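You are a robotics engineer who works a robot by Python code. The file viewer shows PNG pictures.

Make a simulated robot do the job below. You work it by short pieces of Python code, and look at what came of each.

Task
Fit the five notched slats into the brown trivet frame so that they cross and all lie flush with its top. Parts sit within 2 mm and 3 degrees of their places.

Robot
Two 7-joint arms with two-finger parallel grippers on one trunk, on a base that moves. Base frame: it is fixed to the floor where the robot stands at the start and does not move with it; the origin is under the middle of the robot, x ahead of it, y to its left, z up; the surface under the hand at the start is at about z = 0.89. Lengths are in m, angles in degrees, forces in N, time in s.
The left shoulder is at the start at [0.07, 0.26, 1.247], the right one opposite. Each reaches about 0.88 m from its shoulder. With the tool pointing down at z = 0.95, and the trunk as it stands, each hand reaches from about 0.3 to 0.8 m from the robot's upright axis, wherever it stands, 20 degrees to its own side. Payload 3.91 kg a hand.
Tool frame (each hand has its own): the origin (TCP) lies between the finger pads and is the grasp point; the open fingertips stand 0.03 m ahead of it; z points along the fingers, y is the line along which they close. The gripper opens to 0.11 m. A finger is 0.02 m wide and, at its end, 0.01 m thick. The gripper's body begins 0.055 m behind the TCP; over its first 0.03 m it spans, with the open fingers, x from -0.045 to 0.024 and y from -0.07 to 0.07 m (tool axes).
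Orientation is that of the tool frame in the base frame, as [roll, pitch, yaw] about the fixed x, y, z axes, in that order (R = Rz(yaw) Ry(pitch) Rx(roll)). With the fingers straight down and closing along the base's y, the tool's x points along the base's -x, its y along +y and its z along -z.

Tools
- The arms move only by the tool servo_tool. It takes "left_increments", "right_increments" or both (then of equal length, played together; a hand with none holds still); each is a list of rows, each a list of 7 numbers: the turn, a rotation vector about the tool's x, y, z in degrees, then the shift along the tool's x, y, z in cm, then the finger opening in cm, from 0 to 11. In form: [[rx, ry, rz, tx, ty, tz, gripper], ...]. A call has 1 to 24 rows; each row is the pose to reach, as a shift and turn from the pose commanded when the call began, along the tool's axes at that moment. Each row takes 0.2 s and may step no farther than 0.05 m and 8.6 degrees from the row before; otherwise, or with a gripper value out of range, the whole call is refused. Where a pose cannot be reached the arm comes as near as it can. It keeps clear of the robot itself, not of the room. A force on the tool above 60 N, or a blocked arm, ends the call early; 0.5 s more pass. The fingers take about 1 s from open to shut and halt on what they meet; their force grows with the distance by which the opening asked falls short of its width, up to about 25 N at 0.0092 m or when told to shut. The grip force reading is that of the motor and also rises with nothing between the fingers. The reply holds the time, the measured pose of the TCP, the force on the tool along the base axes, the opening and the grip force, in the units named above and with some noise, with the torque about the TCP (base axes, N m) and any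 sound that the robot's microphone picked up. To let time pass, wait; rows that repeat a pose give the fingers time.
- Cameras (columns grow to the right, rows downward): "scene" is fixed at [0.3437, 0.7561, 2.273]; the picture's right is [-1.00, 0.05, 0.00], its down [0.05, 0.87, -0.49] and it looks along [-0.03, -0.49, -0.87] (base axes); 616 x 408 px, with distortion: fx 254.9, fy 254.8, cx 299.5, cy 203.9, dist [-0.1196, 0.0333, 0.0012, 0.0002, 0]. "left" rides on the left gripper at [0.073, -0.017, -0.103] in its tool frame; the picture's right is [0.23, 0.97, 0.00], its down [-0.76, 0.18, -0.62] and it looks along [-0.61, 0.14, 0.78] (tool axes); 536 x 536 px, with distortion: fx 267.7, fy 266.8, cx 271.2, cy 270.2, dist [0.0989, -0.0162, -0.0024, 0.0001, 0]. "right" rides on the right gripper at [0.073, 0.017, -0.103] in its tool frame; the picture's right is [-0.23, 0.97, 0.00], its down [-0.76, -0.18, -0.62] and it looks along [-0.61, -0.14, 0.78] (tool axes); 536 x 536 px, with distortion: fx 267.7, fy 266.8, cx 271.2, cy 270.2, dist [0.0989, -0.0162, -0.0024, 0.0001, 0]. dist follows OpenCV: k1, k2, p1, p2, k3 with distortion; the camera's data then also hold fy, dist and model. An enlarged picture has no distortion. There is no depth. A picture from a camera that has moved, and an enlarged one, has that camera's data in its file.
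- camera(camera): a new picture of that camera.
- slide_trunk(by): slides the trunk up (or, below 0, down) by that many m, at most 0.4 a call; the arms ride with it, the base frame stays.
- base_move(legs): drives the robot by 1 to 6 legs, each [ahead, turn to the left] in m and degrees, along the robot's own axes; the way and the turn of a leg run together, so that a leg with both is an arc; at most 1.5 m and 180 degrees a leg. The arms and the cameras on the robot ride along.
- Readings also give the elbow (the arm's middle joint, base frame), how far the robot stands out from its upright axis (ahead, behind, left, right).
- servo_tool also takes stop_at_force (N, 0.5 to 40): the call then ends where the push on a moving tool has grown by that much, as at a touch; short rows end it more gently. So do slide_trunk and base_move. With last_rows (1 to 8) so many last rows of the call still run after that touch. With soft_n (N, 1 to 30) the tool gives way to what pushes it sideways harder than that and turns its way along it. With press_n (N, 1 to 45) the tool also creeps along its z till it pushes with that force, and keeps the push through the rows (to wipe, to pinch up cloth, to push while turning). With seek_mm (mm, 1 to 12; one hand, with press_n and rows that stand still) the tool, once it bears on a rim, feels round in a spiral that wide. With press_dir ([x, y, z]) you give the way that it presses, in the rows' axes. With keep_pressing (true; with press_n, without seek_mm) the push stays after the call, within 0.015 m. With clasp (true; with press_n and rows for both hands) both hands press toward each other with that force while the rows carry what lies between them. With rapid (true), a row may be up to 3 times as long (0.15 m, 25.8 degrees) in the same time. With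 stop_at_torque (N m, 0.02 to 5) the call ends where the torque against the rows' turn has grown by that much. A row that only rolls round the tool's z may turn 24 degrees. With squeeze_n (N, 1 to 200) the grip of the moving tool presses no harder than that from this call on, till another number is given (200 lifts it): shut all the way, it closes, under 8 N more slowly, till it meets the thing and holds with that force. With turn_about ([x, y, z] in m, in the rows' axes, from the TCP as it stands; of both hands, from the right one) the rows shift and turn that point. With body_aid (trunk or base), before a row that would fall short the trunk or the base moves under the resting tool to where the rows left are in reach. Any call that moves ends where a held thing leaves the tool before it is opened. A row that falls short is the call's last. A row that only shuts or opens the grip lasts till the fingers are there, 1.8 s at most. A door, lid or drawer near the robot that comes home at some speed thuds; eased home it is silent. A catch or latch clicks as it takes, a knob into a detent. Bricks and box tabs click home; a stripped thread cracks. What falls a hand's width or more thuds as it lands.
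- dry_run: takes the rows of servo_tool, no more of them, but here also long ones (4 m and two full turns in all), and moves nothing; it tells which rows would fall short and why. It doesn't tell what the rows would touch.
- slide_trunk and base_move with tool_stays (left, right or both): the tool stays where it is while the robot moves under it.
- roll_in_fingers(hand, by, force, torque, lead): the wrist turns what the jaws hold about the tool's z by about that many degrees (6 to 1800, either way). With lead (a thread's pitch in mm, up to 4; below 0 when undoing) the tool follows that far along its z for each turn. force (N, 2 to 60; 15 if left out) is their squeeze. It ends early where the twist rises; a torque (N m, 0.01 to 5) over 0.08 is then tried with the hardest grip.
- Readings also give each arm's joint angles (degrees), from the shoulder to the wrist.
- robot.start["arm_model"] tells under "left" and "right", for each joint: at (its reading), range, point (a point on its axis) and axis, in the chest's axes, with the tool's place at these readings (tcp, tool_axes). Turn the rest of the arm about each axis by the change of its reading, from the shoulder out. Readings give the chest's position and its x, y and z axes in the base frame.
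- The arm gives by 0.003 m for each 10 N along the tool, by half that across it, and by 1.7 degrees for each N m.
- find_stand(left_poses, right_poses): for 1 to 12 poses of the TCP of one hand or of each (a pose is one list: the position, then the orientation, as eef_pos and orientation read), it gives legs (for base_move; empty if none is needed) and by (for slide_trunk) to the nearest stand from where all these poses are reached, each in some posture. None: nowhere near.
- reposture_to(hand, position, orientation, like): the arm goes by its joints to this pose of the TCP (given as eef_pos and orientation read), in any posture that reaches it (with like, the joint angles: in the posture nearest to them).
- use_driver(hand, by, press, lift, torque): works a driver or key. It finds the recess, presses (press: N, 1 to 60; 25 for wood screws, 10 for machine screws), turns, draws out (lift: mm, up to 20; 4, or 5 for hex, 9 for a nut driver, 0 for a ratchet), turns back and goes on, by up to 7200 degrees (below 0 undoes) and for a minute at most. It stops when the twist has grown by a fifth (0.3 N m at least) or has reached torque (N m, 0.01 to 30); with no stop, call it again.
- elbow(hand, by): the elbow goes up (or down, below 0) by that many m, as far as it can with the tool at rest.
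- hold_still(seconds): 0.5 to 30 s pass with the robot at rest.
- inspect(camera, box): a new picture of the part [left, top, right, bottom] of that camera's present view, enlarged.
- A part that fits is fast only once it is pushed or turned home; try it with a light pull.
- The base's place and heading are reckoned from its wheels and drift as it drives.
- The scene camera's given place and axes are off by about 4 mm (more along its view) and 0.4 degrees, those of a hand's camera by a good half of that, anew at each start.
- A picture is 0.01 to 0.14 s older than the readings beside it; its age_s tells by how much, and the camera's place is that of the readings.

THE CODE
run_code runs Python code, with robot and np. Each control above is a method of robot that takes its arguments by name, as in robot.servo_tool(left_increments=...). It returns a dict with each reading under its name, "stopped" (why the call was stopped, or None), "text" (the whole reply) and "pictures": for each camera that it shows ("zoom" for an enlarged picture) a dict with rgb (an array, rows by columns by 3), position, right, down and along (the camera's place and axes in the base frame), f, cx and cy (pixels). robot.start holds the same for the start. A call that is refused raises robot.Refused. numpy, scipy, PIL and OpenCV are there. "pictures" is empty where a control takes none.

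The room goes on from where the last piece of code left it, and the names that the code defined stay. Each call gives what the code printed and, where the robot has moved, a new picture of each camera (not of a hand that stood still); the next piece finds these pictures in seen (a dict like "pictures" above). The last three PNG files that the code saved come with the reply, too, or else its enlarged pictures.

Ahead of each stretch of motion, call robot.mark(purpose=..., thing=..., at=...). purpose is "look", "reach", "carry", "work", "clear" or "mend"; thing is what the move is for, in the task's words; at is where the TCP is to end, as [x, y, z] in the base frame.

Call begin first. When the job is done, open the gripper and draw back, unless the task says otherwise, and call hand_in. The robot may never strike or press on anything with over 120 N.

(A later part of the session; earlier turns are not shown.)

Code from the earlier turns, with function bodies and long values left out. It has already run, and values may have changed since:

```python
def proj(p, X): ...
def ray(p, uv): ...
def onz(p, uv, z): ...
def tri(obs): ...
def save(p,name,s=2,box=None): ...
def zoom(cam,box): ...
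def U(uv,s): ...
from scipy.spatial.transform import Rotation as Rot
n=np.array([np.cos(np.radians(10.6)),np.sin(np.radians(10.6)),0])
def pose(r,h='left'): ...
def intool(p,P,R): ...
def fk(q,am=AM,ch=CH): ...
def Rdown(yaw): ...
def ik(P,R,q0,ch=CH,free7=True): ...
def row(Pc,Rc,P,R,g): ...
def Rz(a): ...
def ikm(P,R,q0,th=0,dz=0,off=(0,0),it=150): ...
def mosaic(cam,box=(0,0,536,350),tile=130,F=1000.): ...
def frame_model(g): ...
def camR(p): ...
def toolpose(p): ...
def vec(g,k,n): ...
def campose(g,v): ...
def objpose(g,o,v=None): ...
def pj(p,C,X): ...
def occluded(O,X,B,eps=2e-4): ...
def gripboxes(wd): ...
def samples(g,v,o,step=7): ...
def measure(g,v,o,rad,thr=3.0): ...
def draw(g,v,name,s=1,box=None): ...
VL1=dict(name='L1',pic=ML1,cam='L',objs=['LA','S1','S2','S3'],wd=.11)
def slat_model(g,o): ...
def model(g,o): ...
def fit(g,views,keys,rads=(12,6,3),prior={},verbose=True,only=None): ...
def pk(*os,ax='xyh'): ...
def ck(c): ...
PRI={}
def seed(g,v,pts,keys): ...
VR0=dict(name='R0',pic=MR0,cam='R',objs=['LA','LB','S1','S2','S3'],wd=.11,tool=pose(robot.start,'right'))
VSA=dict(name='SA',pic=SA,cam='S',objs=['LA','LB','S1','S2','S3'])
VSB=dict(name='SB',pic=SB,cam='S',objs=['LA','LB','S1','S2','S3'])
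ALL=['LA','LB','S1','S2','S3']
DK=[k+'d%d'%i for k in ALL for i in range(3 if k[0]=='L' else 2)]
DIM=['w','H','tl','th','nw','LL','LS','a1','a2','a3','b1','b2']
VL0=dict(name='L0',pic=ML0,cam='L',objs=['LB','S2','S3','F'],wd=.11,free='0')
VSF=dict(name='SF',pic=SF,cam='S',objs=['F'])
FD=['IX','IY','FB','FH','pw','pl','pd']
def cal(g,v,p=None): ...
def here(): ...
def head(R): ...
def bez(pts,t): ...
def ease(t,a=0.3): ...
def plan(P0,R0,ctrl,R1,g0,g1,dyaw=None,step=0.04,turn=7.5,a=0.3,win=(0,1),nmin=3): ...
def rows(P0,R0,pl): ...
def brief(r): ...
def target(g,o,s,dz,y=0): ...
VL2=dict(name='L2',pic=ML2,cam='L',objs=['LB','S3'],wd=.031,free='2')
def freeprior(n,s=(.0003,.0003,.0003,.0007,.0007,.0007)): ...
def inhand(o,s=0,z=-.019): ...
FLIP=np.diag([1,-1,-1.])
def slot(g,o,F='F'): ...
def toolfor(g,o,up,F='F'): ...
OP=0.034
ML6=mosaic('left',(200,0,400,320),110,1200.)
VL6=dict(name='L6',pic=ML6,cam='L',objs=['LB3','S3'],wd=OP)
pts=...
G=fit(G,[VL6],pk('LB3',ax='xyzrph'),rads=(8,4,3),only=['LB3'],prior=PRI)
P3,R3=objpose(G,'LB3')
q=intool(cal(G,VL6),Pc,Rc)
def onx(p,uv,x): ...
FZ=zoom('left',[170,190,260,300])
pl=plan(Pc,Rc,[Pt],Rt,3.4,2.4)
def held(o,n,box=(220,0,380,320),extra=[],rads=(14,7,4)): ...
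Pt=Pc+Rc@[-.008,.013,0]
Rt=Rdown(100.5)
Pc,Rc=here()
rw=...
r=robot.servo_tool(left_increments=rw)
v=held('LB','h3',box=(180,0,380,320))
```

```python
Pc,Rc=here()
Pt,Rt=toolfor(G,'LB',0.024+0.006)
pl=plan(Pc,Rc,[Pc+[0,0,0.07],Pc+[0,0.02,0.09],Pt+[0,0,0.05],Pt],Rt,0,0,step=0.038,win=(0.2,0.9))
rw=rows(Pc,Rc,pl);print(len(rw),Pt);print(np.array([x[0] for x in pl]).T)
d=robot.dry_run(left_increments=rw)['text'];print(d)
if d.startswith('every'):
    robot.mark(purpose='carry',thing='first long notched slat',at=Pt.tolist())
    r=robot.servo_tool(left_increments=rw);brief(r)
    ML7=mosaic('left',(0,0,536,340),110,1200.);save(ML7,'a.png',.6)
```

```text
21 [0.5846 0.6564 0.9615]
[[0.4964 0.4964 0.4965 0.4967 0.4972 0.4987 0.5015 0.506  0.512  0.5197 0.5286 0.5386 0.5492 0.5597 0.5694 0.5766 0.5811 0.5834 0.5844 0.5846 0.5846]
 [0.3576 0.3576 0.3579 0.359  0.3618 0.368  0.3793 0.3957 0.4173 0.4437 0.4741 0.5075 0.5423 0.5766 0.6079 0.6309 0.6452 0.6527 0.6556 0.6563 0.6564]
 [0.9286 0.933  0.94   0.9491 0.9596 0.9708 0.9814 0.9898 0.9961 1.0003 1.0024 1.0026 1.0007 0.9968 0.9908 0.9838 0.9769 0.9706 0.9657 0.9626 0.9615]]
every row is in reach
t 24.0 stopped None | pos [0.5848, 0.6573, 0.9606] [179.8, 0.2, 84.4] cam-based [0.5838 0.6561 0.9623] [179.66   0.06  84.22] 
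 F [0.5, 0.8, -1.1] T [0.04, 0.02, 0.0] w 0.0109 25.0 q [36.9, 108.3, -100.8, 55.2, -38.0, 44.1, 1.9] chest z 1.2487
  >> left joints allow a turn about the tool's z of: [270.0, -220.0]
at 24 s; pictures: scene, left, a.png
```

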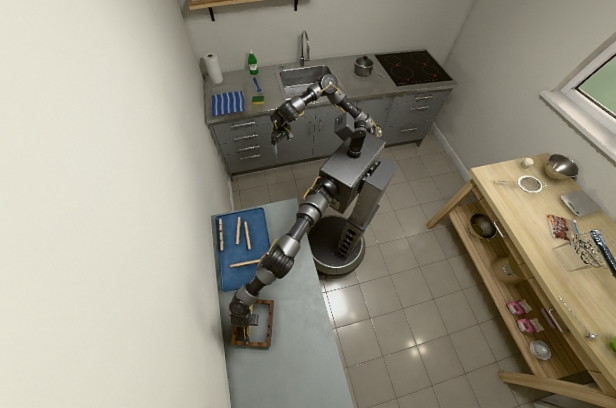

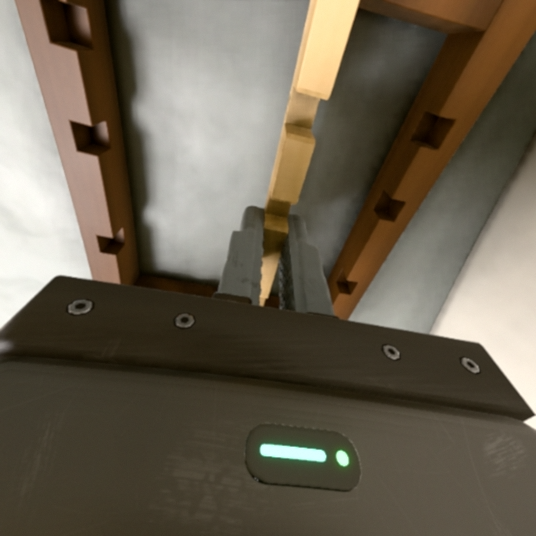

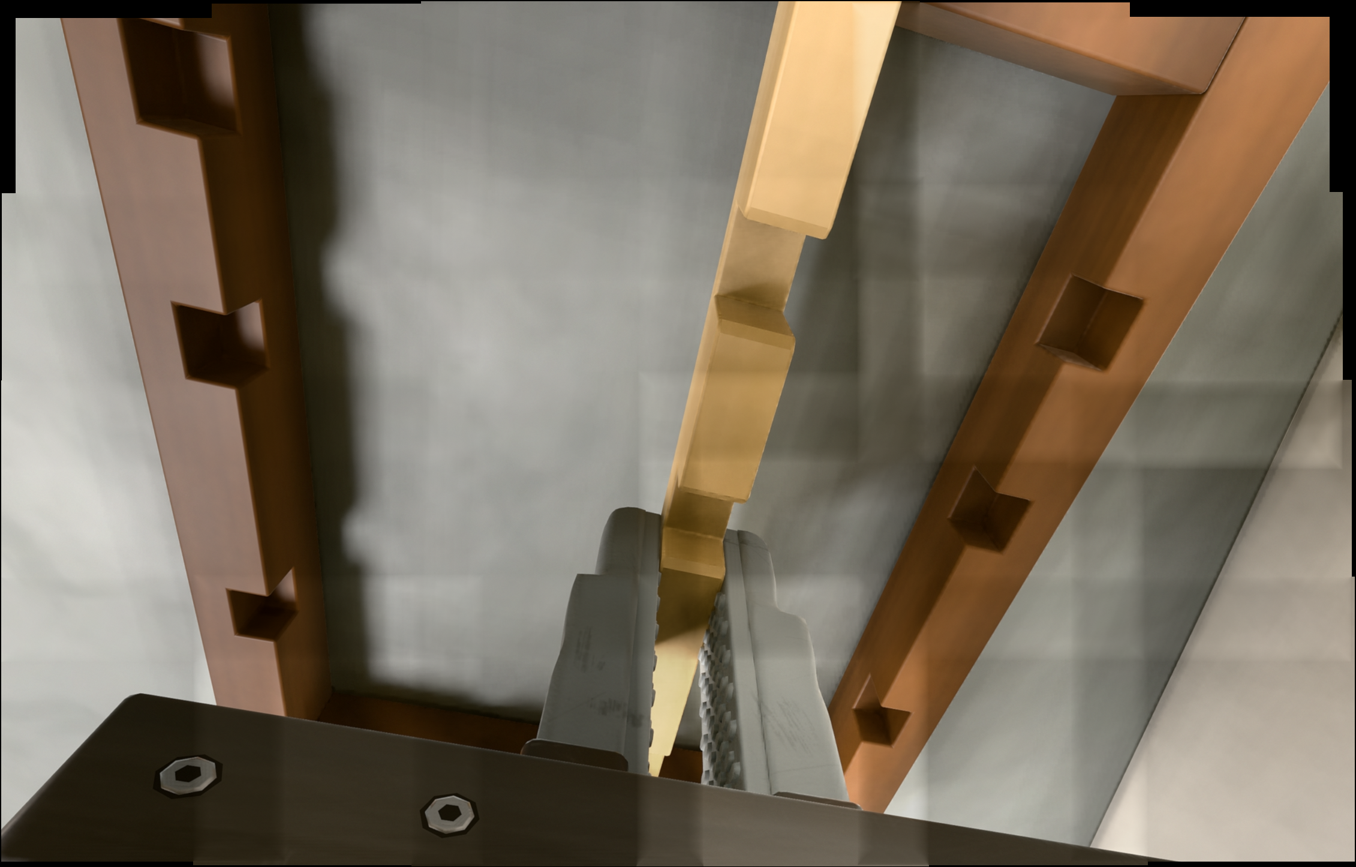

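```python
NOISE=(.0007,)*3+(.001,)*3
VL7=dict(name='L7',pic=ML7,cam='L',objs=['LB_t','F'],wd=.012)
G=fit(G,[VL7],pk('LB_t',ax='xyzrph'),rads=(10,5,4),prior=PRI,only=['LB_t'])
VL7f=dict(VL7,free='7',objs=['F'],name='L7f')
VL7f['objs']=['F','LB_t']
freeprior('7',(.003,)*3+(.005,)*3)
G=fit(G,[VL7f],ck('v7'),rads=(20,10,5),prior=PRI,only=['F'])
freeprior('7',NOISE);freeprior('2',NOISE);freeprior('1',NOISE);VL1['free']='1'
PRI['v02']=(0,.0007);PRI['v03']=PRI['v04']=(0,.001)
V=[VL1,VR0,VSA,VSB,VL0,VSF,VL2,VL7f]
KEYS=pk(*ALL,'F')+ck('cL')+ck('v0')+ck('cR')+ck('cS')+['zs','zf','ch']+DIM+DK+FD+ck('v2')+ck('v1')+ck('v7')
G=fit(G,V,KEYS,rads=(5,4,3),prior=PRI,only=ALL+['F'])
draw(G,VL7f,'a.png',.6)
def rel(g,v,o,F='F'):
    Ps,Rs=slot(g,o,F);Ph,Rh=objpose(g,o+'_t',v)
    e=Rs.T@(Ph-Ps)*1000;a=Rot.from_matrix(Rs.T@Rh).as_euler('xyz',degrees=True);L=g['LL' if o[0]=='L' else 'LS']/2
    ends=[Rs.T@(Ph+Rh@[s*L,0,-.014]-Ps)*1000-[s*L*1000,0,-14] for s in(-1,1)]
    print('offset from seat mm',e.round(2),'deg',a.round(2),'tab ends',np.round(ends,2).tolist());return e,a
g7=dict(G,Fz=G['zf']);g7=fit(g7,[VL7],pk('F',ax='xyzrph'),rads=(12,6,4),only=['F']);g7=fit(g7,[VL7],pk('LB_t',ax='xyzrph'),rads=(10,5,4),prior=PRI,only=['LB_t'])
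rel(g7,VL7,'LB')
```

```text
L7/LB_t:437,0.18
LB_tx=0.31(0.01) LB_ty=0.06(0.02) LB_tz=-10.48(0.05) LB_tr=5.55(0.78) LB_tp=-1.79(1.56) LB_th=4.31(0.34)
L7f/F:794,0.68
v70=-1.91(0.11) v71=-0.70(0.05) v72=-0.35(0.02) v73=-2.68(0.29) v74=-3.89(0.56) v75=0.03(0.12)
L1/LA:321,0.17 L1/S1:230,0.05 L1/S2:232,0.09 L1/S3:163,0.13 R0/LA:97,0.10 R0/LB:219,0.08 R0/S1:170,0.09 R0/S2:127,0.07 R0/S3:212,0.08 SA/LA:122,0.11 SA/LB:53,0.39 SA/S1:86,0.08 SA/S2:85,0.10 SA/S3:5,0.05 SB/LA:47,0.10 SB/LB:138,0.38 SB/S1:18,0.04 SB/S2:34,0.06 SB/S3:107,0.04 L0/LB:220,0.16 L0/S2:9,0.05 L0/F:344,0.15 SF/F:426,0.21 L2/LB:603,0.10 L2/S3:170,0.12 L7f/F:733,0.24
LAx=766.90(0.90) LAy=177.24(0.91) LAh=-1432.63(1.71) LBx=478.43(0.88) LBy=355.84(0.87) LBh=1740.80(1.65) S1x=667.06(0.90) S1y=157.73(0.92) S1h=1558.68(1.68) S2x=612.02(0.88) S2y=189.43(0.90) S2h=1759.34(1.67) S3x=615.08(0.81) S3y=355.65(0.80) S3h=150.83(1.67) Fx=568.94(0.90) Fy=658.78(0.90) Fh=1473.68(1.66) cL0=-0.04(0.85) cL1=-0.14(1.07) cL2=-0.77(1.13) cL3=0.27(0.66) cL4=-2.35(1.15) cL5=-0.36(1.35) v00=-0.29(1.18) v01=-1.30(1.17) v02=0.77(0.41) v03=-0.55(0.70) v04=0.18(0.80) v05=-1.84(0.69) cR0=-0.24(1.15) cR1=-1.77(1.22) cR2=4.71(1.27) cR3=1.68(0.68) cR4=1.85(1.23) cR5=1.79(1.32) cS0=-7.74(2.28) cS1=-4.08(2.15) cS2=-6.57(2.29) cS3=-7.98(1.35) cS4=7.35(1.53) cS5=-0.73(1.58) zs=916.87(1.47) zf=920.66(1.47) ch=1.50(0.02) w=11.92(0.02) H=23.24(0.06) tl=9.00(0.07) th=13.30(0.09) nw=12.71(0.04) LL=200.01(0.38) LS=170.19(0.31) a1=-43.81(0.10) a2=17.92(0.06) a3=57.76(0.11) b1=-15.98(0.09) b2=41.81(0.11) LAd0=12.22(0.17) LAd1=18.19(0.19) LAd2=6.17(0.23) LBd0=6.05(0.08) LBd1=12.06(0.13) LBd2=17.95(0.25) S1d0=18.02(0.26) S1d1=11.99(0.26) S2d0=12.00(0.30) S2d1=5.72(0.68) S3d0=6.08(0.12) S3d1=18.00(0.18) IX=184.05(0.34) IY=154.30(0.29) FB=17.68(0.04) FH=29.10(0.08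) pw=13.43(0.04) pl=8.96(0.02) pd=13.95(0.05) v20=0.23(0.46) v21=0.12(0.46) v22=-0.60(0.41) v23=-0.01(0.79) v24=-0.57(0.71) v25=0.01(0.63) v10=-0.09(0.59) v11=0.32(0.59) v12=-0.21(0.41) v13=0.46(0.76) v14=0.42(0.73) v15=0.13(0.65) v70=-0.34(0.59) v71=-0.23(0.60) v72=0.16(0.45) v73=-0.67(0.67) v74=0.39(0.67) v75=-0.27(0.67)
L7/F:760,0.27
Fx=569.37(0.02) Fy=659.10(0.01) Fz=920.45(0.01) Fr=-0.22(0.46) Fp=-0.92(0.27) Fh=1473.92(0.11)
L7/LB_t:433,0.18
LB_tx=0.34(0.01) LB_ty=0.56(0.02) LB_tz=-10.40(0.05) LB_tr=5.10(0.77) LB_tp=-0.15(1.57) LB_th=3.55(0.35)
offset from seat mm [-1.24  1.77 31.42] deg [-0.04  0.1  -0.02] tab ends [[-1.27, 1.8, 31.6], [-1.27, 1.72, 31.25]]
at 24 s; pictures: a.png
```

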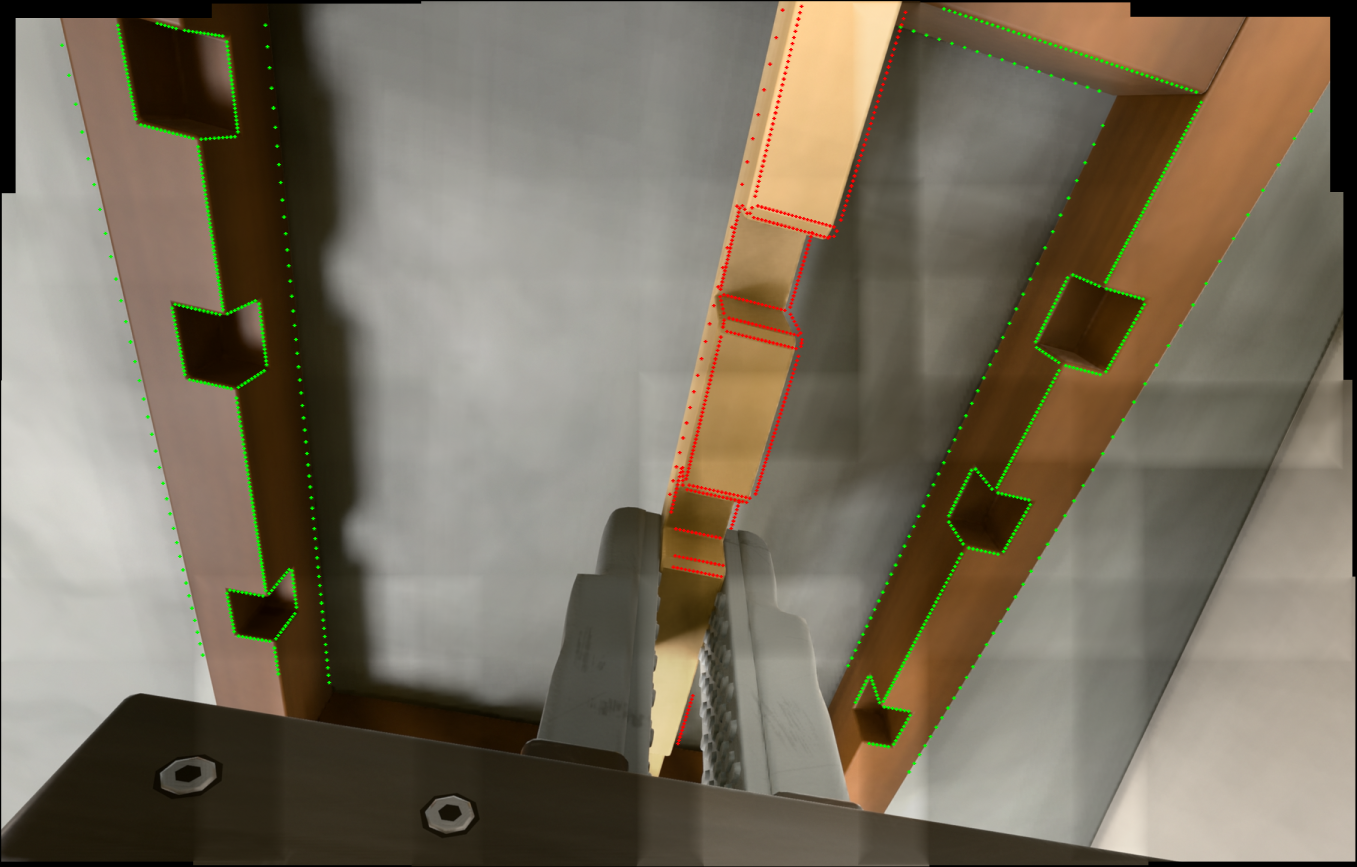

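```python
GL=dict(g7);PLACED=[]
def look(o,name='a.png'):
    global GL
    m=mosaic('left',(0,0,536,330),120,1200.)
    v=dict(name='v',pic=m,cam='L',objs=[o+'_t','F']+PLACED,wd=.012)
    for k in 'xyzrph': GL.setdefault(o+'_t'+k,G[o+'_t'+k])
    GL=fit(GL,[v],pk('F',o+'_t',ax='xyz'),rads=(22,12),only=['F',o+'_t'],verbose=False)
    GL=fit(GL,[v],pk('F',o+'_t',ax='xyzrph'),rads=(10,6,4),prior=PRI,only=['F',o+'_t'])
    draw(GL,v,name,.6);rel(GL,v,o);return v
def togo(v,o,up,off=(0,0)):
    Pc,Rc=toolpose(v['pic']);Pt,Rt=toolfor(GL,o,up);Pt=Pt+slot(GL,o)[1]@[off[0],off[1],0];return Pc,Rc,Pt,Rt
Pc,Rc,Pt,Rt=togo(VL7,'LB',.0255)
robot.mark(purpose='carry',thing='first long notched slat',at=Pt.tolist())
r=robot.servo_tool(left_increments=rows(Pc,Rc,plan(Pc,Rc,[Pt],Rt,0,0,step=.004)));brief(r)
v=look('LB')
```

```text
t 25.0 stopped None | pos [0.5869, 0.6572, 0.9569] [179.8, 0.2, 84.4] cam-based [0.5877 0.6578 0.9566] [179.65   0.19  84.24] 
 F [0.3, 0.6, -0.7] T [-0.05, 0.0, 0.03] w 0.0109 24.9 q [37.3, 107.2, -101.9, 53.8, -37.4, 44.7, 2.1] chest z 1.2487
  >> left joints allow a turn about the tool's z of: [270.0, -210.0]
v/LB_t:442,0.18 v/F:774,0.27
Fx=571.24(0.02) Fy=659.08(0.01) Fz=920.04(0.01) Fr=-1.45(0.44) Fp=1.66(0.27) Fh=1474.16(0.11) LB_tx=0.35(0.01) LB_ty=0.56(0.02) LB_tz=-10.40(0.05) LB_tr=4.99(0.76) LB_tp=-1.07(1.61) LB_th=3.67(0.35)
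offset from seat mm [ 0.63 -0.11 26.19] deg [ 0.02  0.03 -0.01] tab ends [[0.62, -0.08, 26.25], [0.62, -0.13, 26.13]]
at 25 s; pictures: scene, left, a.png
```

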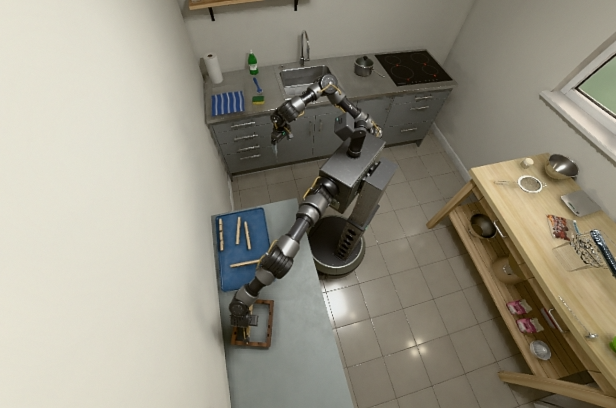

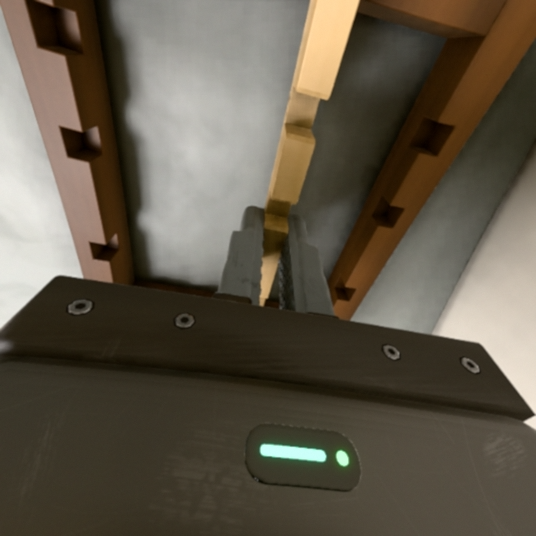

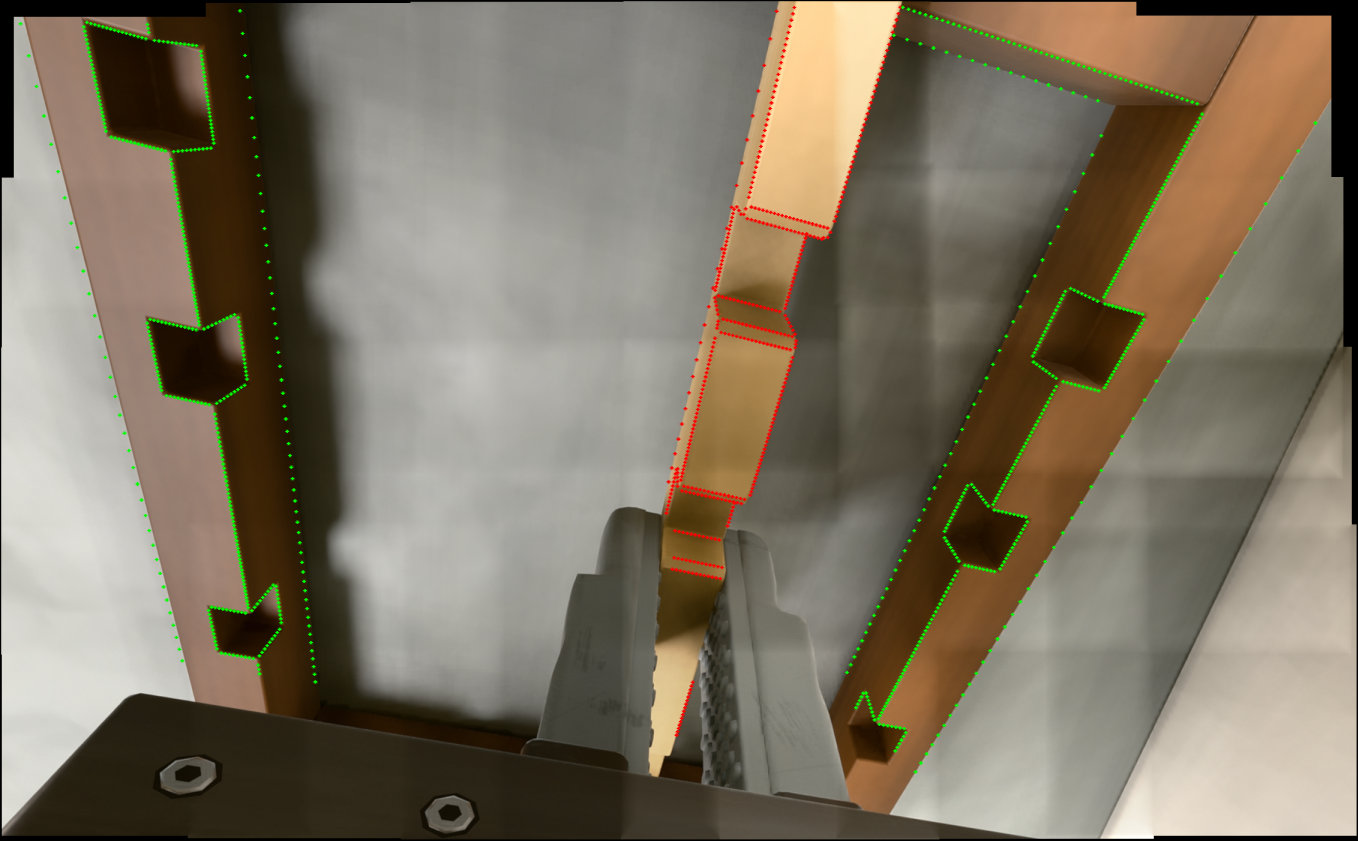

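```python
def lower(v,o,up,thing,force=3,step=.004,off=(0,0),purpose='carry'):
    Pc,Rc,Pt,Rt=togo(v,o,up,off)
    robot.mark(purpose=purpose,thing=thing,at=Pt.tolist())
    mid=np.array([Pt[0],Pt[1],Pc[2]-min(0.002,(Pc[2]-Pt[2])/2)])
    r=robot.servo_tool(left_increments=rows(Pc,Rc,plan(Pc,Rc,[mid,mid,Pt],Rt,0,0,step=step,win=(0,.5))),stop_at_force=force);brief(r);return r
r=lower(v,'LB',.016,'first long notched slat')
v=look('LB');e,a=rel(GL,v,'LB')
if r['stopped'] is None and np.abs(e[:2]).max()<0.6 and np.abs(a[1:]).max()<0.3:
    r=lower(v,'LB',-.001,'first long notched slat',force=4)
    v=look('LB')
```

```text
t 26.3 stopped None | pos [0.5858, 0.6573, 0.9461] [179.8, 0.2, 84.4] cam-based [0.5855 0.6565 0.9455] [179.66   0.17  84.2 ] 
 F [-0.1, -0.5, -1.2] T [0.03, 0.0, 0.0] w 0.0109 24.6 q [39.4, 106.5, -104.5, 53.8, -36.2, 44.0, 2.8] chest z 1.2487
  >> left joints allow a turn about the tool's z of: [280.0, -210.0]
v/LB_t:441,0.19 v/F:760,0.34
Fx=570.07(0.02) Fy=658.25(0.01) Fz=919.79(0.01) Fr=-1.24(0.40) Fp=0.93(0.24) Fh=1473.78(0.10) LB_tx=0.35(0.01) LB_ty=0.56(0.02) LB_tz=-10.40(0.05) LB_tr=4.69(0.75) LB_tp=-0.61(1.56) LB_th=3.49(0.34)
offset from seat mm [ 0.02  0.96 15.32] deg [-0.    0.09 -0.04] tab ends [[-0.01, 1.04, 15.47], [-0.01, 0.88, 15.16]]
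offset from seat mm [ 0.02  0.96 15.32] deg [-0.    0.09 -0.04] tab ends [[-0.01, 1.04, 15.47], [-0.01, 0.88, 15.16]]
at 26 s; pictures: scene, left, a.png
```

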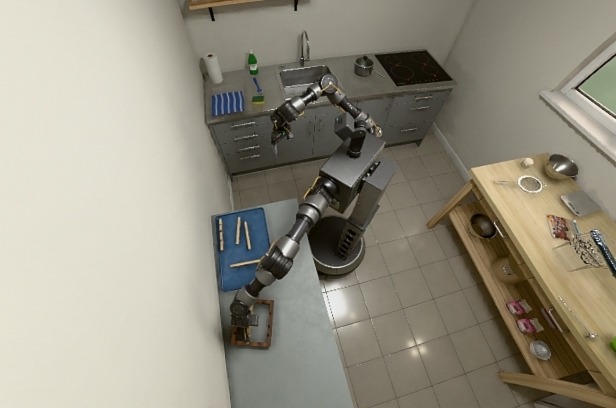

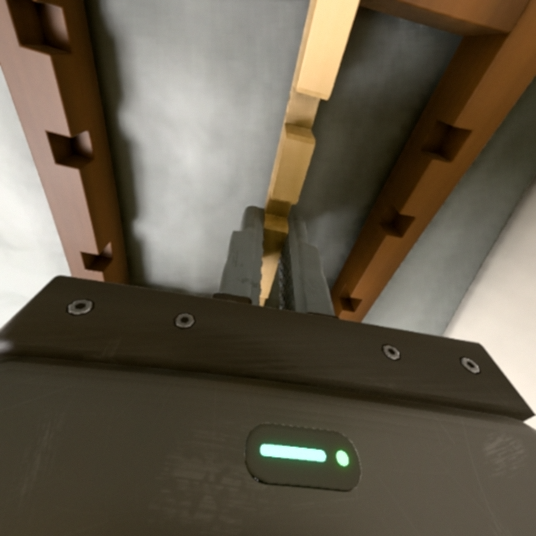

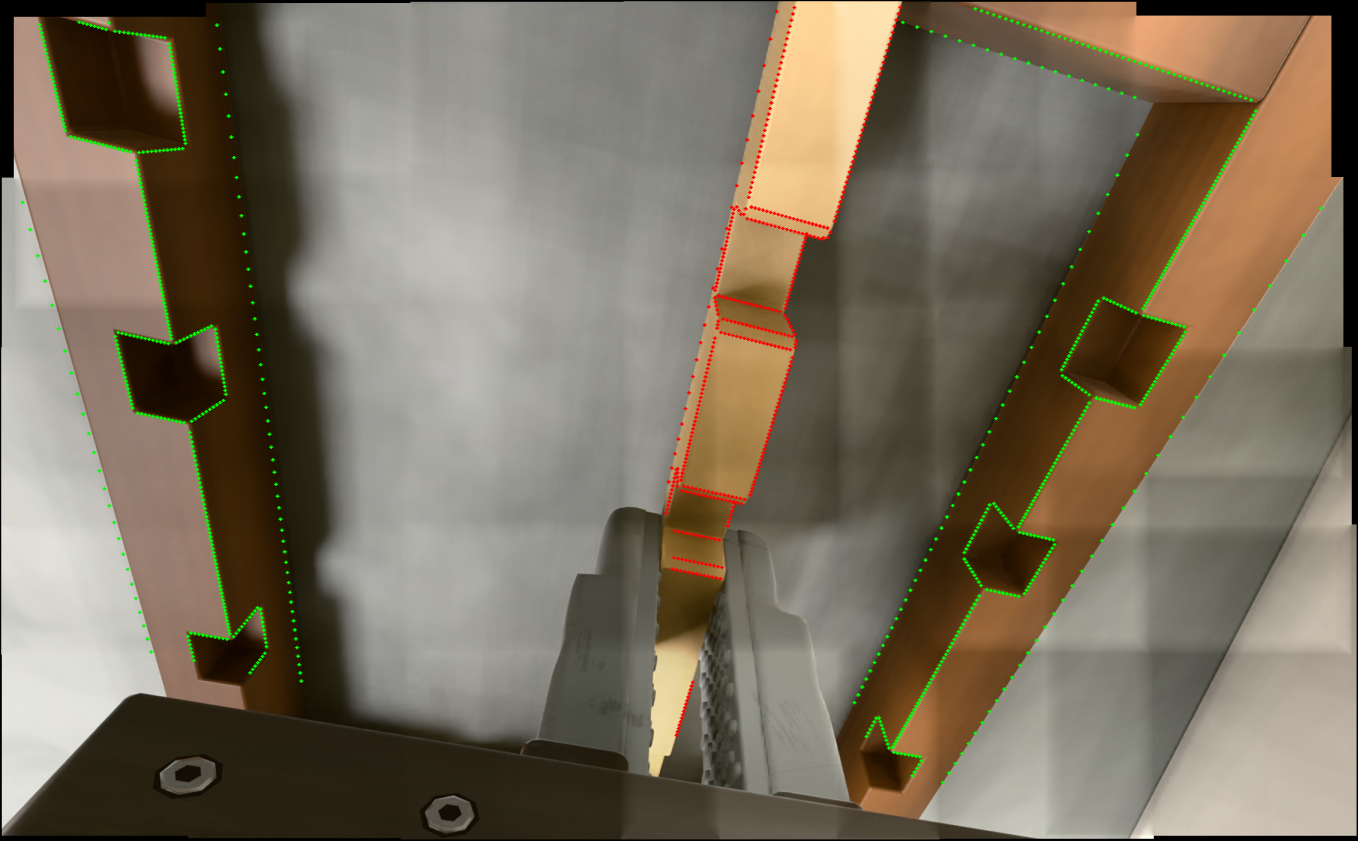

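```python
r=lower(v,'LB',.0143,'first long notched slat')
v=look('LB');e,a=rel(GL,v,'LB')
if r['stopped'] is None and np.abs(e[:2]).max()<0.6 and np.abs(a[1:]).max()<0.3:
    r=lower(v,'LB',-.001,'first long notched slat',force=4)
    v=look('LB')
```

```text
t 27.1 stopped None | pos [0.5867, 0.6576, 0.945] [179.8, -0.3, 84.3] cam-based [0.5862 0.6563 0.9451] [179.74  -0.33  84.18] 
 F [-0.3, 0.4, -1.3] T [0.02, 0.0, -0.01] w 0.0109 24.5 q [39.0, 106.5, -103.7, 54.2, -36.5, 43.2, 2.9] chest z 1.2487
  >> left joints allow a turn about the tool's z of: [280.0, -210.0]
v/LB_t:440,0.19 v/F:742,0.34
Fx=569.27(0.02) Fy=658.68(0.01) Fz=919.57(0.01) Fr=-0.43(0.43) Fp=1.61(0.25) Fh=1473.53(0.10) LB_tx=0.35(0.01) LB_ty=0.56(0.02) LB_tz=-10.40(0.05) LB_tr=5.13(0.75) LB_tp=-0.21(1.57) LB_th=3.33(0.35)
offset from seat mm [-0.36 -0.6  15.08] deg [ 0.06 -0.44 -0.06] tab ends [[-0.25, -0.48, 14.32], [-0.25, -0.69, 15.84]]
offset from seat mm [-0.36 -0.6  15.08] deg [ 0.06 -0.44 -0.06] tab ends [[-0.25, -0.48, 14.32], [-0.25, -0.69, 15.84]]
at 27 s; pictures: scene, a.png
```

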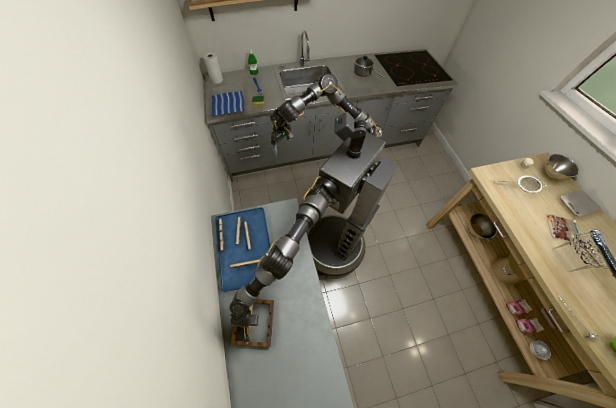

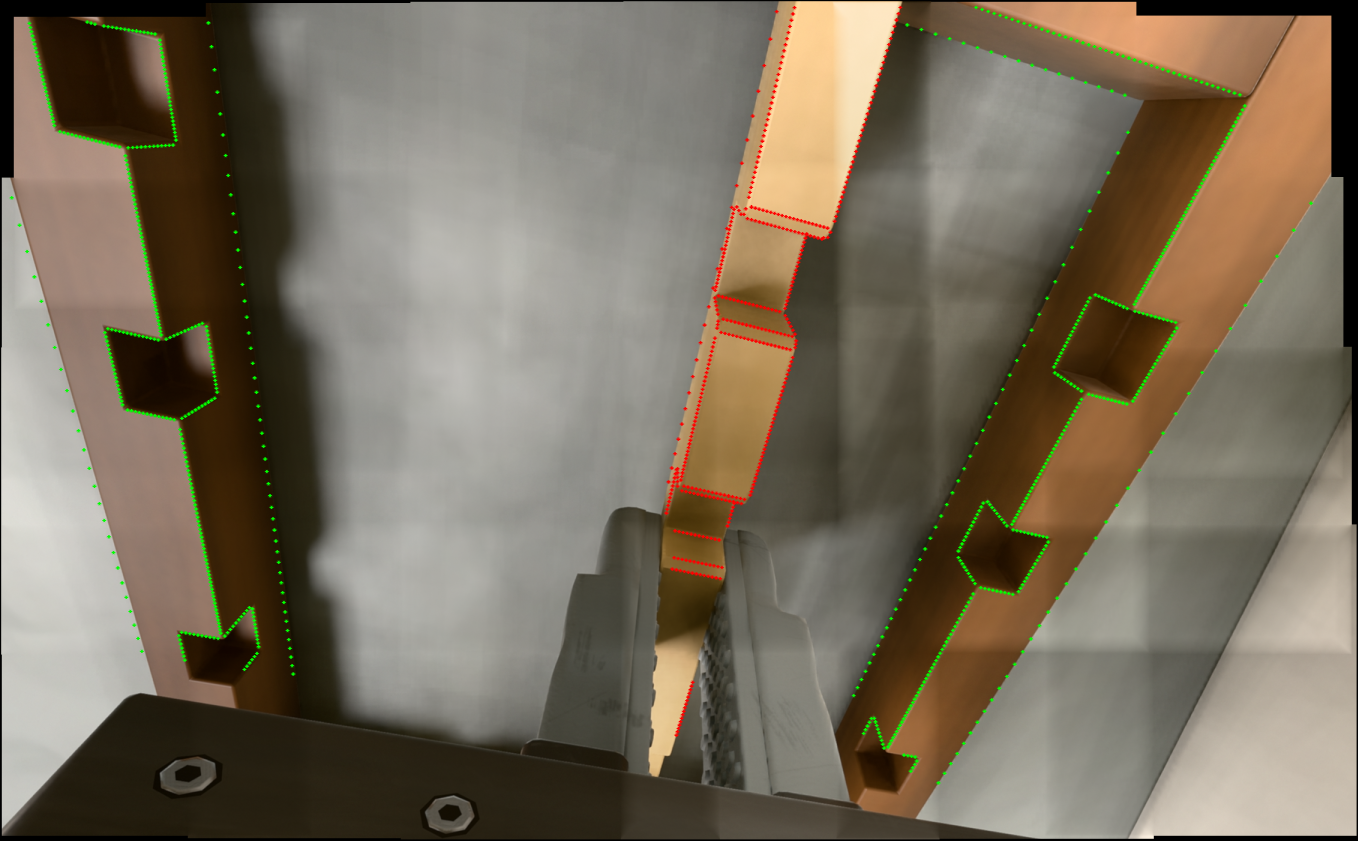

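```python
def down(d,thing,force=4,step=.003,dxy=(0,0),purpose='carry',**kw):
    Pc,Rc=here();Pt=Pc+[dxy[0],dxy[1],-d]
    robot.mark(purpose=purpose,thing=thing,at=Pt.tolist())
    r=robot.servo_tool(left_increments=rows(Pc,Rc,plan(Pc,Rc,[Pt],Rc,0,0,step=step)),stop_at_force=force,**kw);brief(r);return r
r=down(.0155,'first long notched slat')
v=look('LB')
```

```text
t 28.9 stopped None | pos [0.5883, 0.6583, 0.9315] [179.8, -0.1, 84.3] cam-based [0.5873 0.6581 0.931 ] [179.68  -0.11  84.19] 
 F [-1.4, 0.4, 1.3] T [-0.21, 0.01, -0.01] w 0.0109 24.9 q [41.5, 104.9, -107.6, 52.9, -34.5, 43.5, 4.0] chest z 1.2487
  >> left joints allow a turn about the tool's z of: [260.0, -210.0]
v/LB_t:440,0.20 v/F:684,0.31
Fx=570.31(0.02) Fy=660.22(0.01) Fz=919.42(0.01) Fr=-0.58(0.45) Fp=1.17(0.25) Fh=1474.09(0.11) LB_tx=0.36(0.01) LB_ty=0.58(0.02) LB_tz=-10.39(0.05) LB_tr=5.72(0.76) LB_tp=1.14(1.50) LB_th=3.33(0.34)
offset from seat mm [-0.12 -0.61  1.14] deg [ 0.04 -0.11 -0.07] tab ends [[-0.09, -0.47, 0.95], [-0.09, -0.73, 1.33]]
at 29 s; pictures: scene, left, a.png
```

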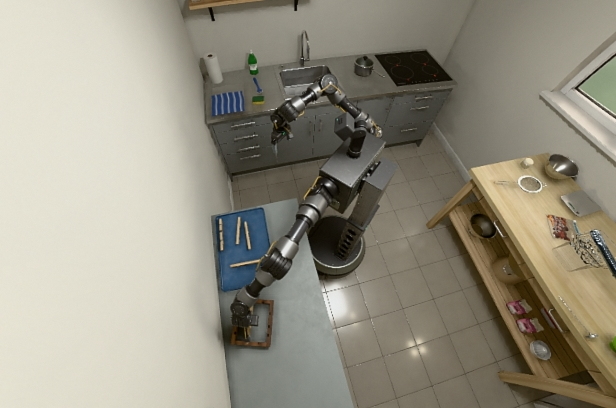

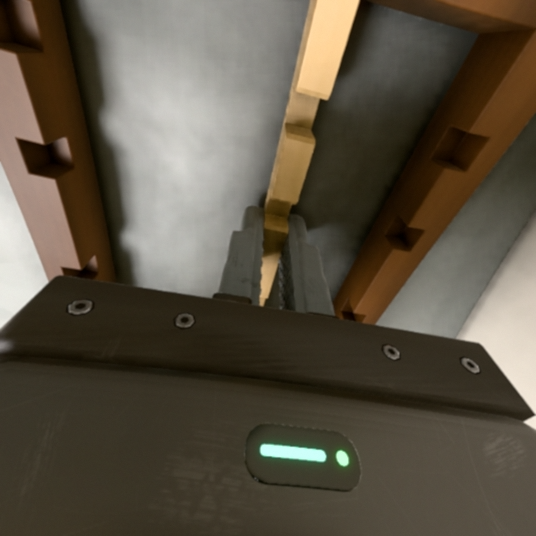

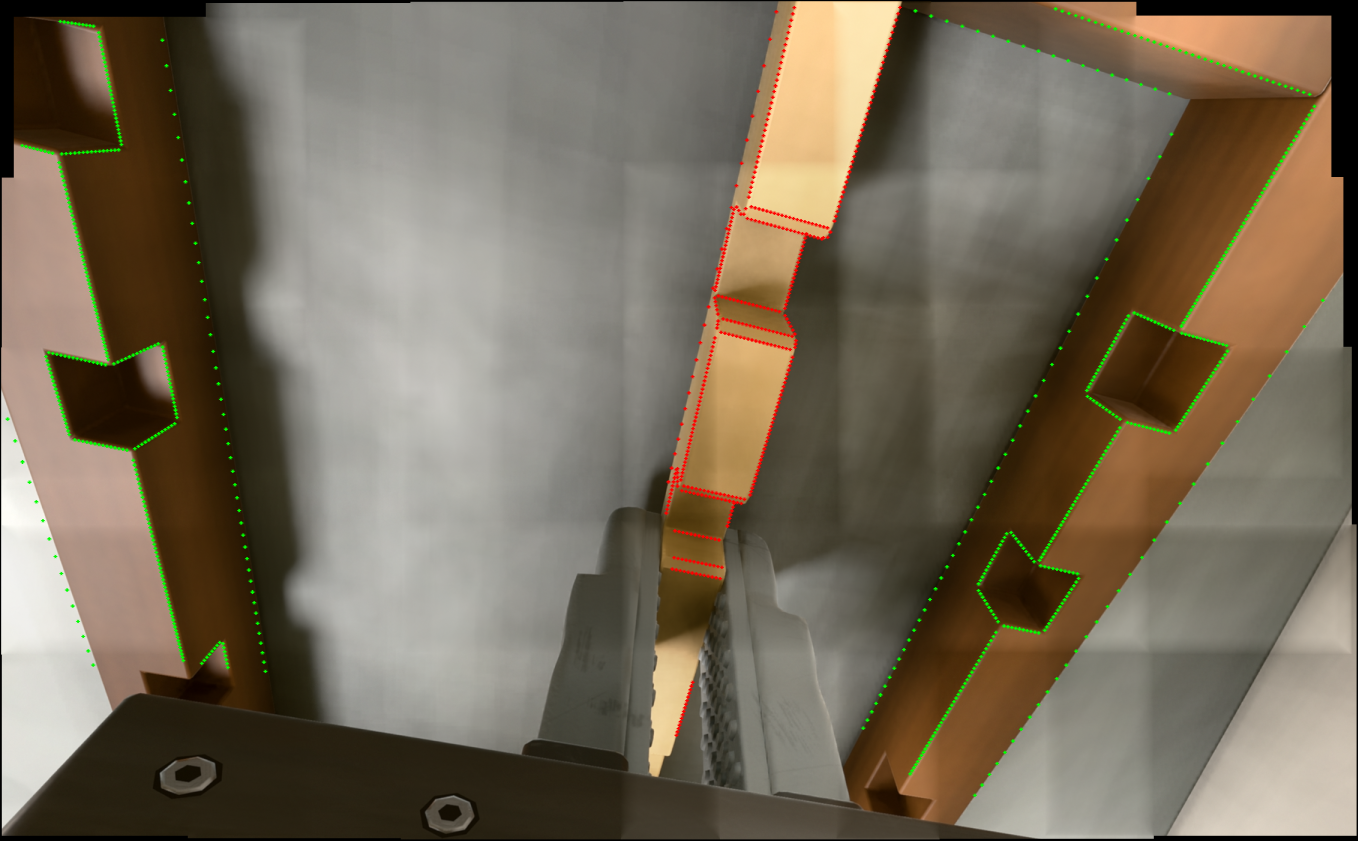

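```python
r=down(.003,'first long notched slat',force=6,step=.002,dxy=(-.0005,0),purpose='work')
v=look('LB')
```

```text
t 30.4 stopped stopped in row 3 (left hand): the force on the tool changed by as much as was asked; the commanded pose now lies on the row's line, as far along as the tool got | pos [0.5881, 0.6567, 0.9311] [179.5, -0.3, 84.3] cam-based [0.5873 0.6571 0.9305] [179.48  -0.14  84.2 ] 
 F [1.0, 0.0, 0.9] T [0.0, 0.03, -0.04] w 0.0109 24.6 q [41.8, 105.0, -107.8, 53.1, -34.2, 43.2, 4.1] chest z 1.2486
  >> left joints allow a turn about the tool's z of: [260.0, -210.0]
  >> stopped in row 3 (left hand): the force on the tool changed by as much as was asked; the commanded pose now lies on the row's line, as far along as the tool got
v/LB_t:446,0.20 v/F:680,0.30
Fx=570.35(0.02) Fy=659.23(0.01) Fz=919.60(0.01) Fr=-0.85(0.45) Fp=1.91(0.25) Fh=1474.25(0.11) LB_tx=0.39(0.01) LB_ty=0.56(0.02) LB_tz=-10.35(0.05) LB_tr=6.51(0.76) LB_tp=8.57(1.41) LB_th=3.55(0.33)
offset from seat mm [-0.08 -0.59  0.52] deg [-0.1   0.25 -0.07] tab ends [[-0.14, -0.49, 0.95], [-0.14, -0.73, 0.09]]
at 30 s; pictures: scene, a.png
```

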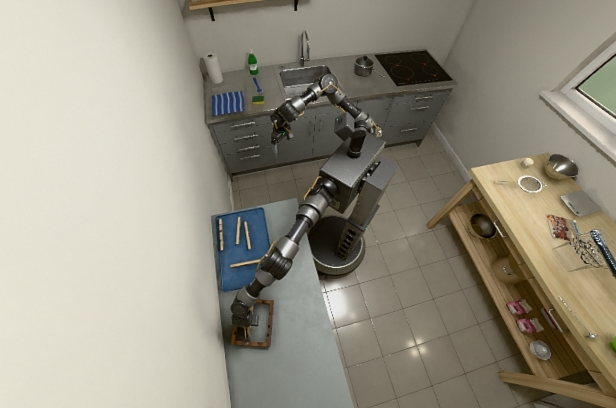

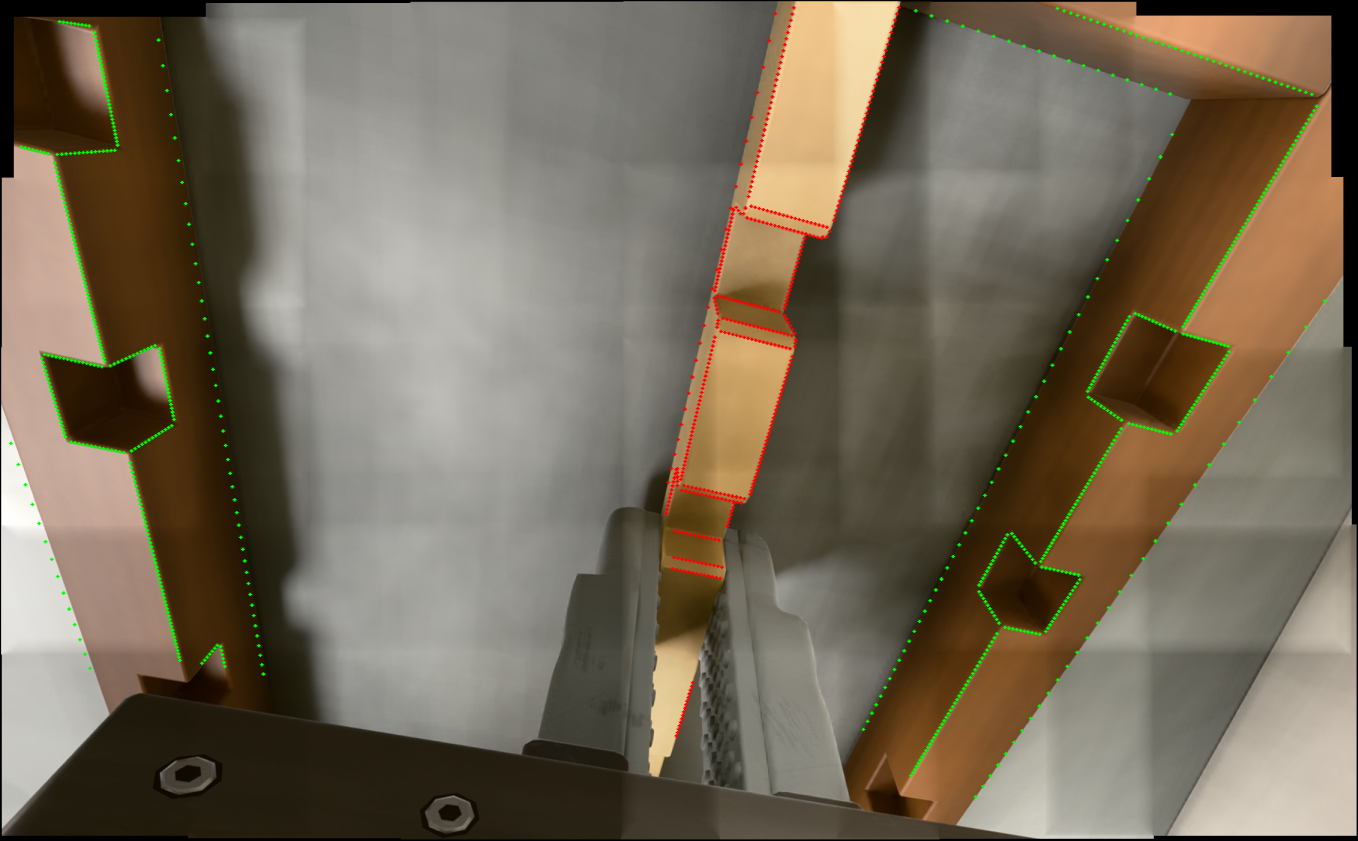

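```python
Pa,Ra=objpose(G,'LA')
print('rim inner/outer',((onz(cal(G,VSA),U([(327,560),(314,560)],2.5),.905)-Pa)@Ra), ((onz(cal(G,VL1),U([(800,840),(800,849)],.8),.905)-Pa)@Ra))
print('table edge',((onz(cal(G,VL1),U([(612,988),(1000,765)],.8),.8905)-Pa)@Ra))
Pc,Rc=here()
TILT=5
Rt=Ra@Rot.from_euler('x',TILT,degrees=True).as_matrix()@FLIP
print('tool z',Rt[:,2])
Pg=Pa+[0,0,-.012]-Rt[:,2]*(.012+.011)
Pt=Pg-Rt[:,2]*.045
pre=[(Pc,Rc,2.4)]
up=Pc+[0,0,.035]
pl=plan(Pc,Rc,[Pc+[0,0,.09],Pc+[0,0,.12],[.6,.5,1.04],[.66,.2,1.04],Pt-Rt[:,2]*.05,Pt],Rt,2.4,2.4,dyaw=-166.3,step=.045,turn=8.3,a=.15,win=(.14,.93))
print(len(pl))
for P,R,g in pl:
    corners=np.array([[.095,-.035,-.10],[.095,0,-.10],[.024,.053,-.055],[.024,-.053,-.055],[-.024,.053,-.055],[-.024,-.053,-.055]])@R.T+P
    print(P,round(head(R),1),(corners@n).max().round(3))
print(robot.dry_run(left_increments=rows(Pc,Rc,pl[1::2]+[pl[-1]]+[(Pg,Rt,2.4)]))['text'])
```

```text
rim inner/outer [[ 0.0021  0.0258 -0.0119]
 [ 0.0029  0.0299 -0.0119]] [[ 0.0172  0.0256 -0.0119]
 [ 0.0196  0.0297 -0.0119]]
table edge [[ 0.1461  0.06   -0.0264]
 [-0.0687  0.0501 -0.0264]]
tool z [ 0.0863  0.012  -0.9962]
30
[0.5873 0.6571 0.9328] 84.2 0.755
[0.5873 0.6571 0.9396] 84.2 0.755
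[0.5873 0.6569 0.9503] 84.2 0.755
[0.5874 0.6561 0.9639] 84.2 0.755
[0.5876 0.6535 0.9788] 83.5 0.755
[0.5882 0.6484 0.9919] 80.4 0.755
[0.5892 0.6401 1.0028] 75.1 0.755
[0.5908 0.6284 1.0118] 67.5 0.754
[0.5931 0.6128 1.0191] 59.3 0.759
[0.5962 0.5934 1.0249] 51.0 0.768
[0.6002 0.5703 1.0293] 42.7 0.776
[0.6052 0.5437 1.0325] 34.5 0.782
[0.6113 0.5141 1.0346] 26.2 0.787
[0.6185 0.4821 1.0358] 18.0 0.791
[0.6269 0.4482 1.0362] 9.7 0.794
[0.6364 0.4134 1.0358] 1.5 0.8
[0.6469 0.3783 1.0347] -6.8 0.805
[0.6584 0.3439 1.033 ] -15.0 0.809
[0.6707 0.311  1.0306] -23.3 0.812
[0.6836 0.2806 1.0274] -31.5 0.813
[0.6968 0.2532 1.0236] -39.8 0.814
[0.71   0.2297 1.019 ] -48.1 0.814
[0.7228 0.2104 1.0135] -56.3 0.812
[0.7347 0.1956 1.0071] -64.6 0.811
[0.7451 0.1854 0.9996] -72.3 0.817
[0.7533 0.1795 0.9912] -77.9 0.822
[0.758  0.1771 0.9836] -81.1 0.826
[0.7602 0.1765 0.9777] -82.1 0.829
[0.7609 0.1764 0.9739] -82.1 0.829
[0.761  0.1764 0.9726] -82.1 0.83
every row is in reach
at 30 s; pictures: scene
```

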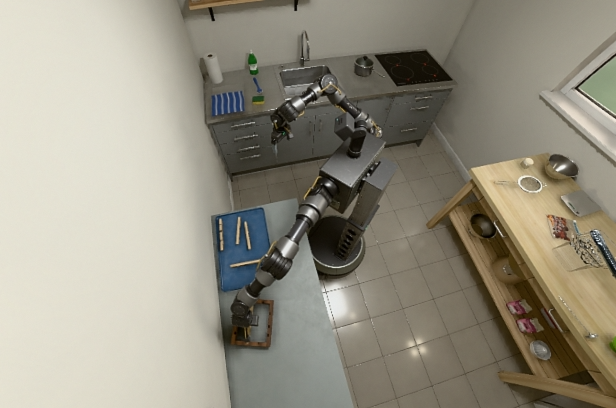

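```python
def release(thing,op=2.4,up=.05):
    Pc,Rc=here();Pt=Pc+[0,0,up]
    robot.mark(purpose='clear',thing=thing,at=Pt.tolist())
    r=robot.servo_tool(left_increments=[[0,0,0,0,0,0,op]]+rows(Pc,Rc,plan(Pc,Rc,[Pt],Rc,op,op,step=.02)));brief(r);return r
def check(objs,name='b.png',wd=.024,box=(0,0,536,330)):
    global GL
    m=mosaic('left',box,120,1200.)
    for o in objs:
        P,R=slot(GL,o);GL.update(zip(pk(o+'f',ax='xyzrph'),[*P,*Rot.from_matrix(R).as_euler('xyz')]))
    v=dict(name='c',pic=m,cam='L',objs=['F']+[o+'f' for o in objs],wd=wd)
    GL=fit(GL,[v],pk('F',ax='xyz'),rads=(18,10),only=['F'],verbose=False)
    GL=fit(GL,[v],pk('F',ax='xyzrph'),rads=(8,5,4),only=['F'])
    for o in objs:
        P,R=slot(GL,o);GL.update(zip(pk(o+'f',ax='xyzrph'),[*P,*Rot.from_matrix(R).as_euler('xyz')]))
    for o in objs:
        g=fit(GL,[v],pk(o+'f',ax='xyzph'),rads=(8,5,4),only=[o+'f'],verbose=False);P,R=slot(g,o);Po,Ro=objpose(g,o+'f')
        print(o,'offset mm',(R.T@(Po-P)*1000).round(2),'deg',Rot.from_matrix(R.T@Ro).as_euler('xyz',degrees=True).round(2))
    draw(GL,v,name,.6);return v
r=release('first long notched slat')
C1=check(['LB']);PLACED=['LBf']
Pc,Rc=here()
pl=plan(Pc,Rc,[[.595,.56,1.03],[.66,.2,1.04],Pt-Rt[:,2]*.04,Pt],Rt,2.4,2.1,dyaw=head(Rt)-head(Rc),step=.047,turn=8.45,a=.15)
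print(len(pl),[round(float(((np.array([[.095,-.035,-.10],[.095,0,-.10],[.024,.053,-.055],[.024,-.053,-.055],[-.024,.053,-.055],[-.024,-.053,-.055]])@R.T+P)@n).max()),3) for P,R,g in pl])
print(robot.dry_run(left_increments=rows(Pc,Rc,pl))['text'])
```

```text
t 32.0 stopped None | pos [0.5879, 0.6565, 0.9801] [179.6, -0.3, 84.2] cam-based [0.5881 0.6562 0.9795] [179.59  -0.27  84.21] 
 F [0.9, -0.6, 0.5] T [-0.01, 0.01, -0.02] w 0.0239 0.1 q [33.4, 109.5, -96.8, 55.4, -39.4, 45.0, 1.3] chest z 1.2487
  >> left joints allow a turn about the tool's z of: [270.0, -220.0]
c/F:751,0.27
Fx=570.38(0.02) Fy=658.63(0.01) Fz=920.09(0.02) Fr=-0.20(0.58) Fp=0.01(0.33) Fh=1474.93(0.12)
LB offset mm [-0.04 -0.62  0.37] deg [ 0.    0.07 -0.04]
24 [0.756, 0.755, 0.754, 0.752, 0.759, 0.768, 0.777, 0.786, 0.793, 0.799, 0.805, 0.814, 0.822, 0.828, 0.833, 0.835, 0.836, 0.835, 0.831, 0.827, 0.829, 0.829, 0.829, 0.83]
every row is in reach
at 32 s; pictures: scene, left, b.png
```

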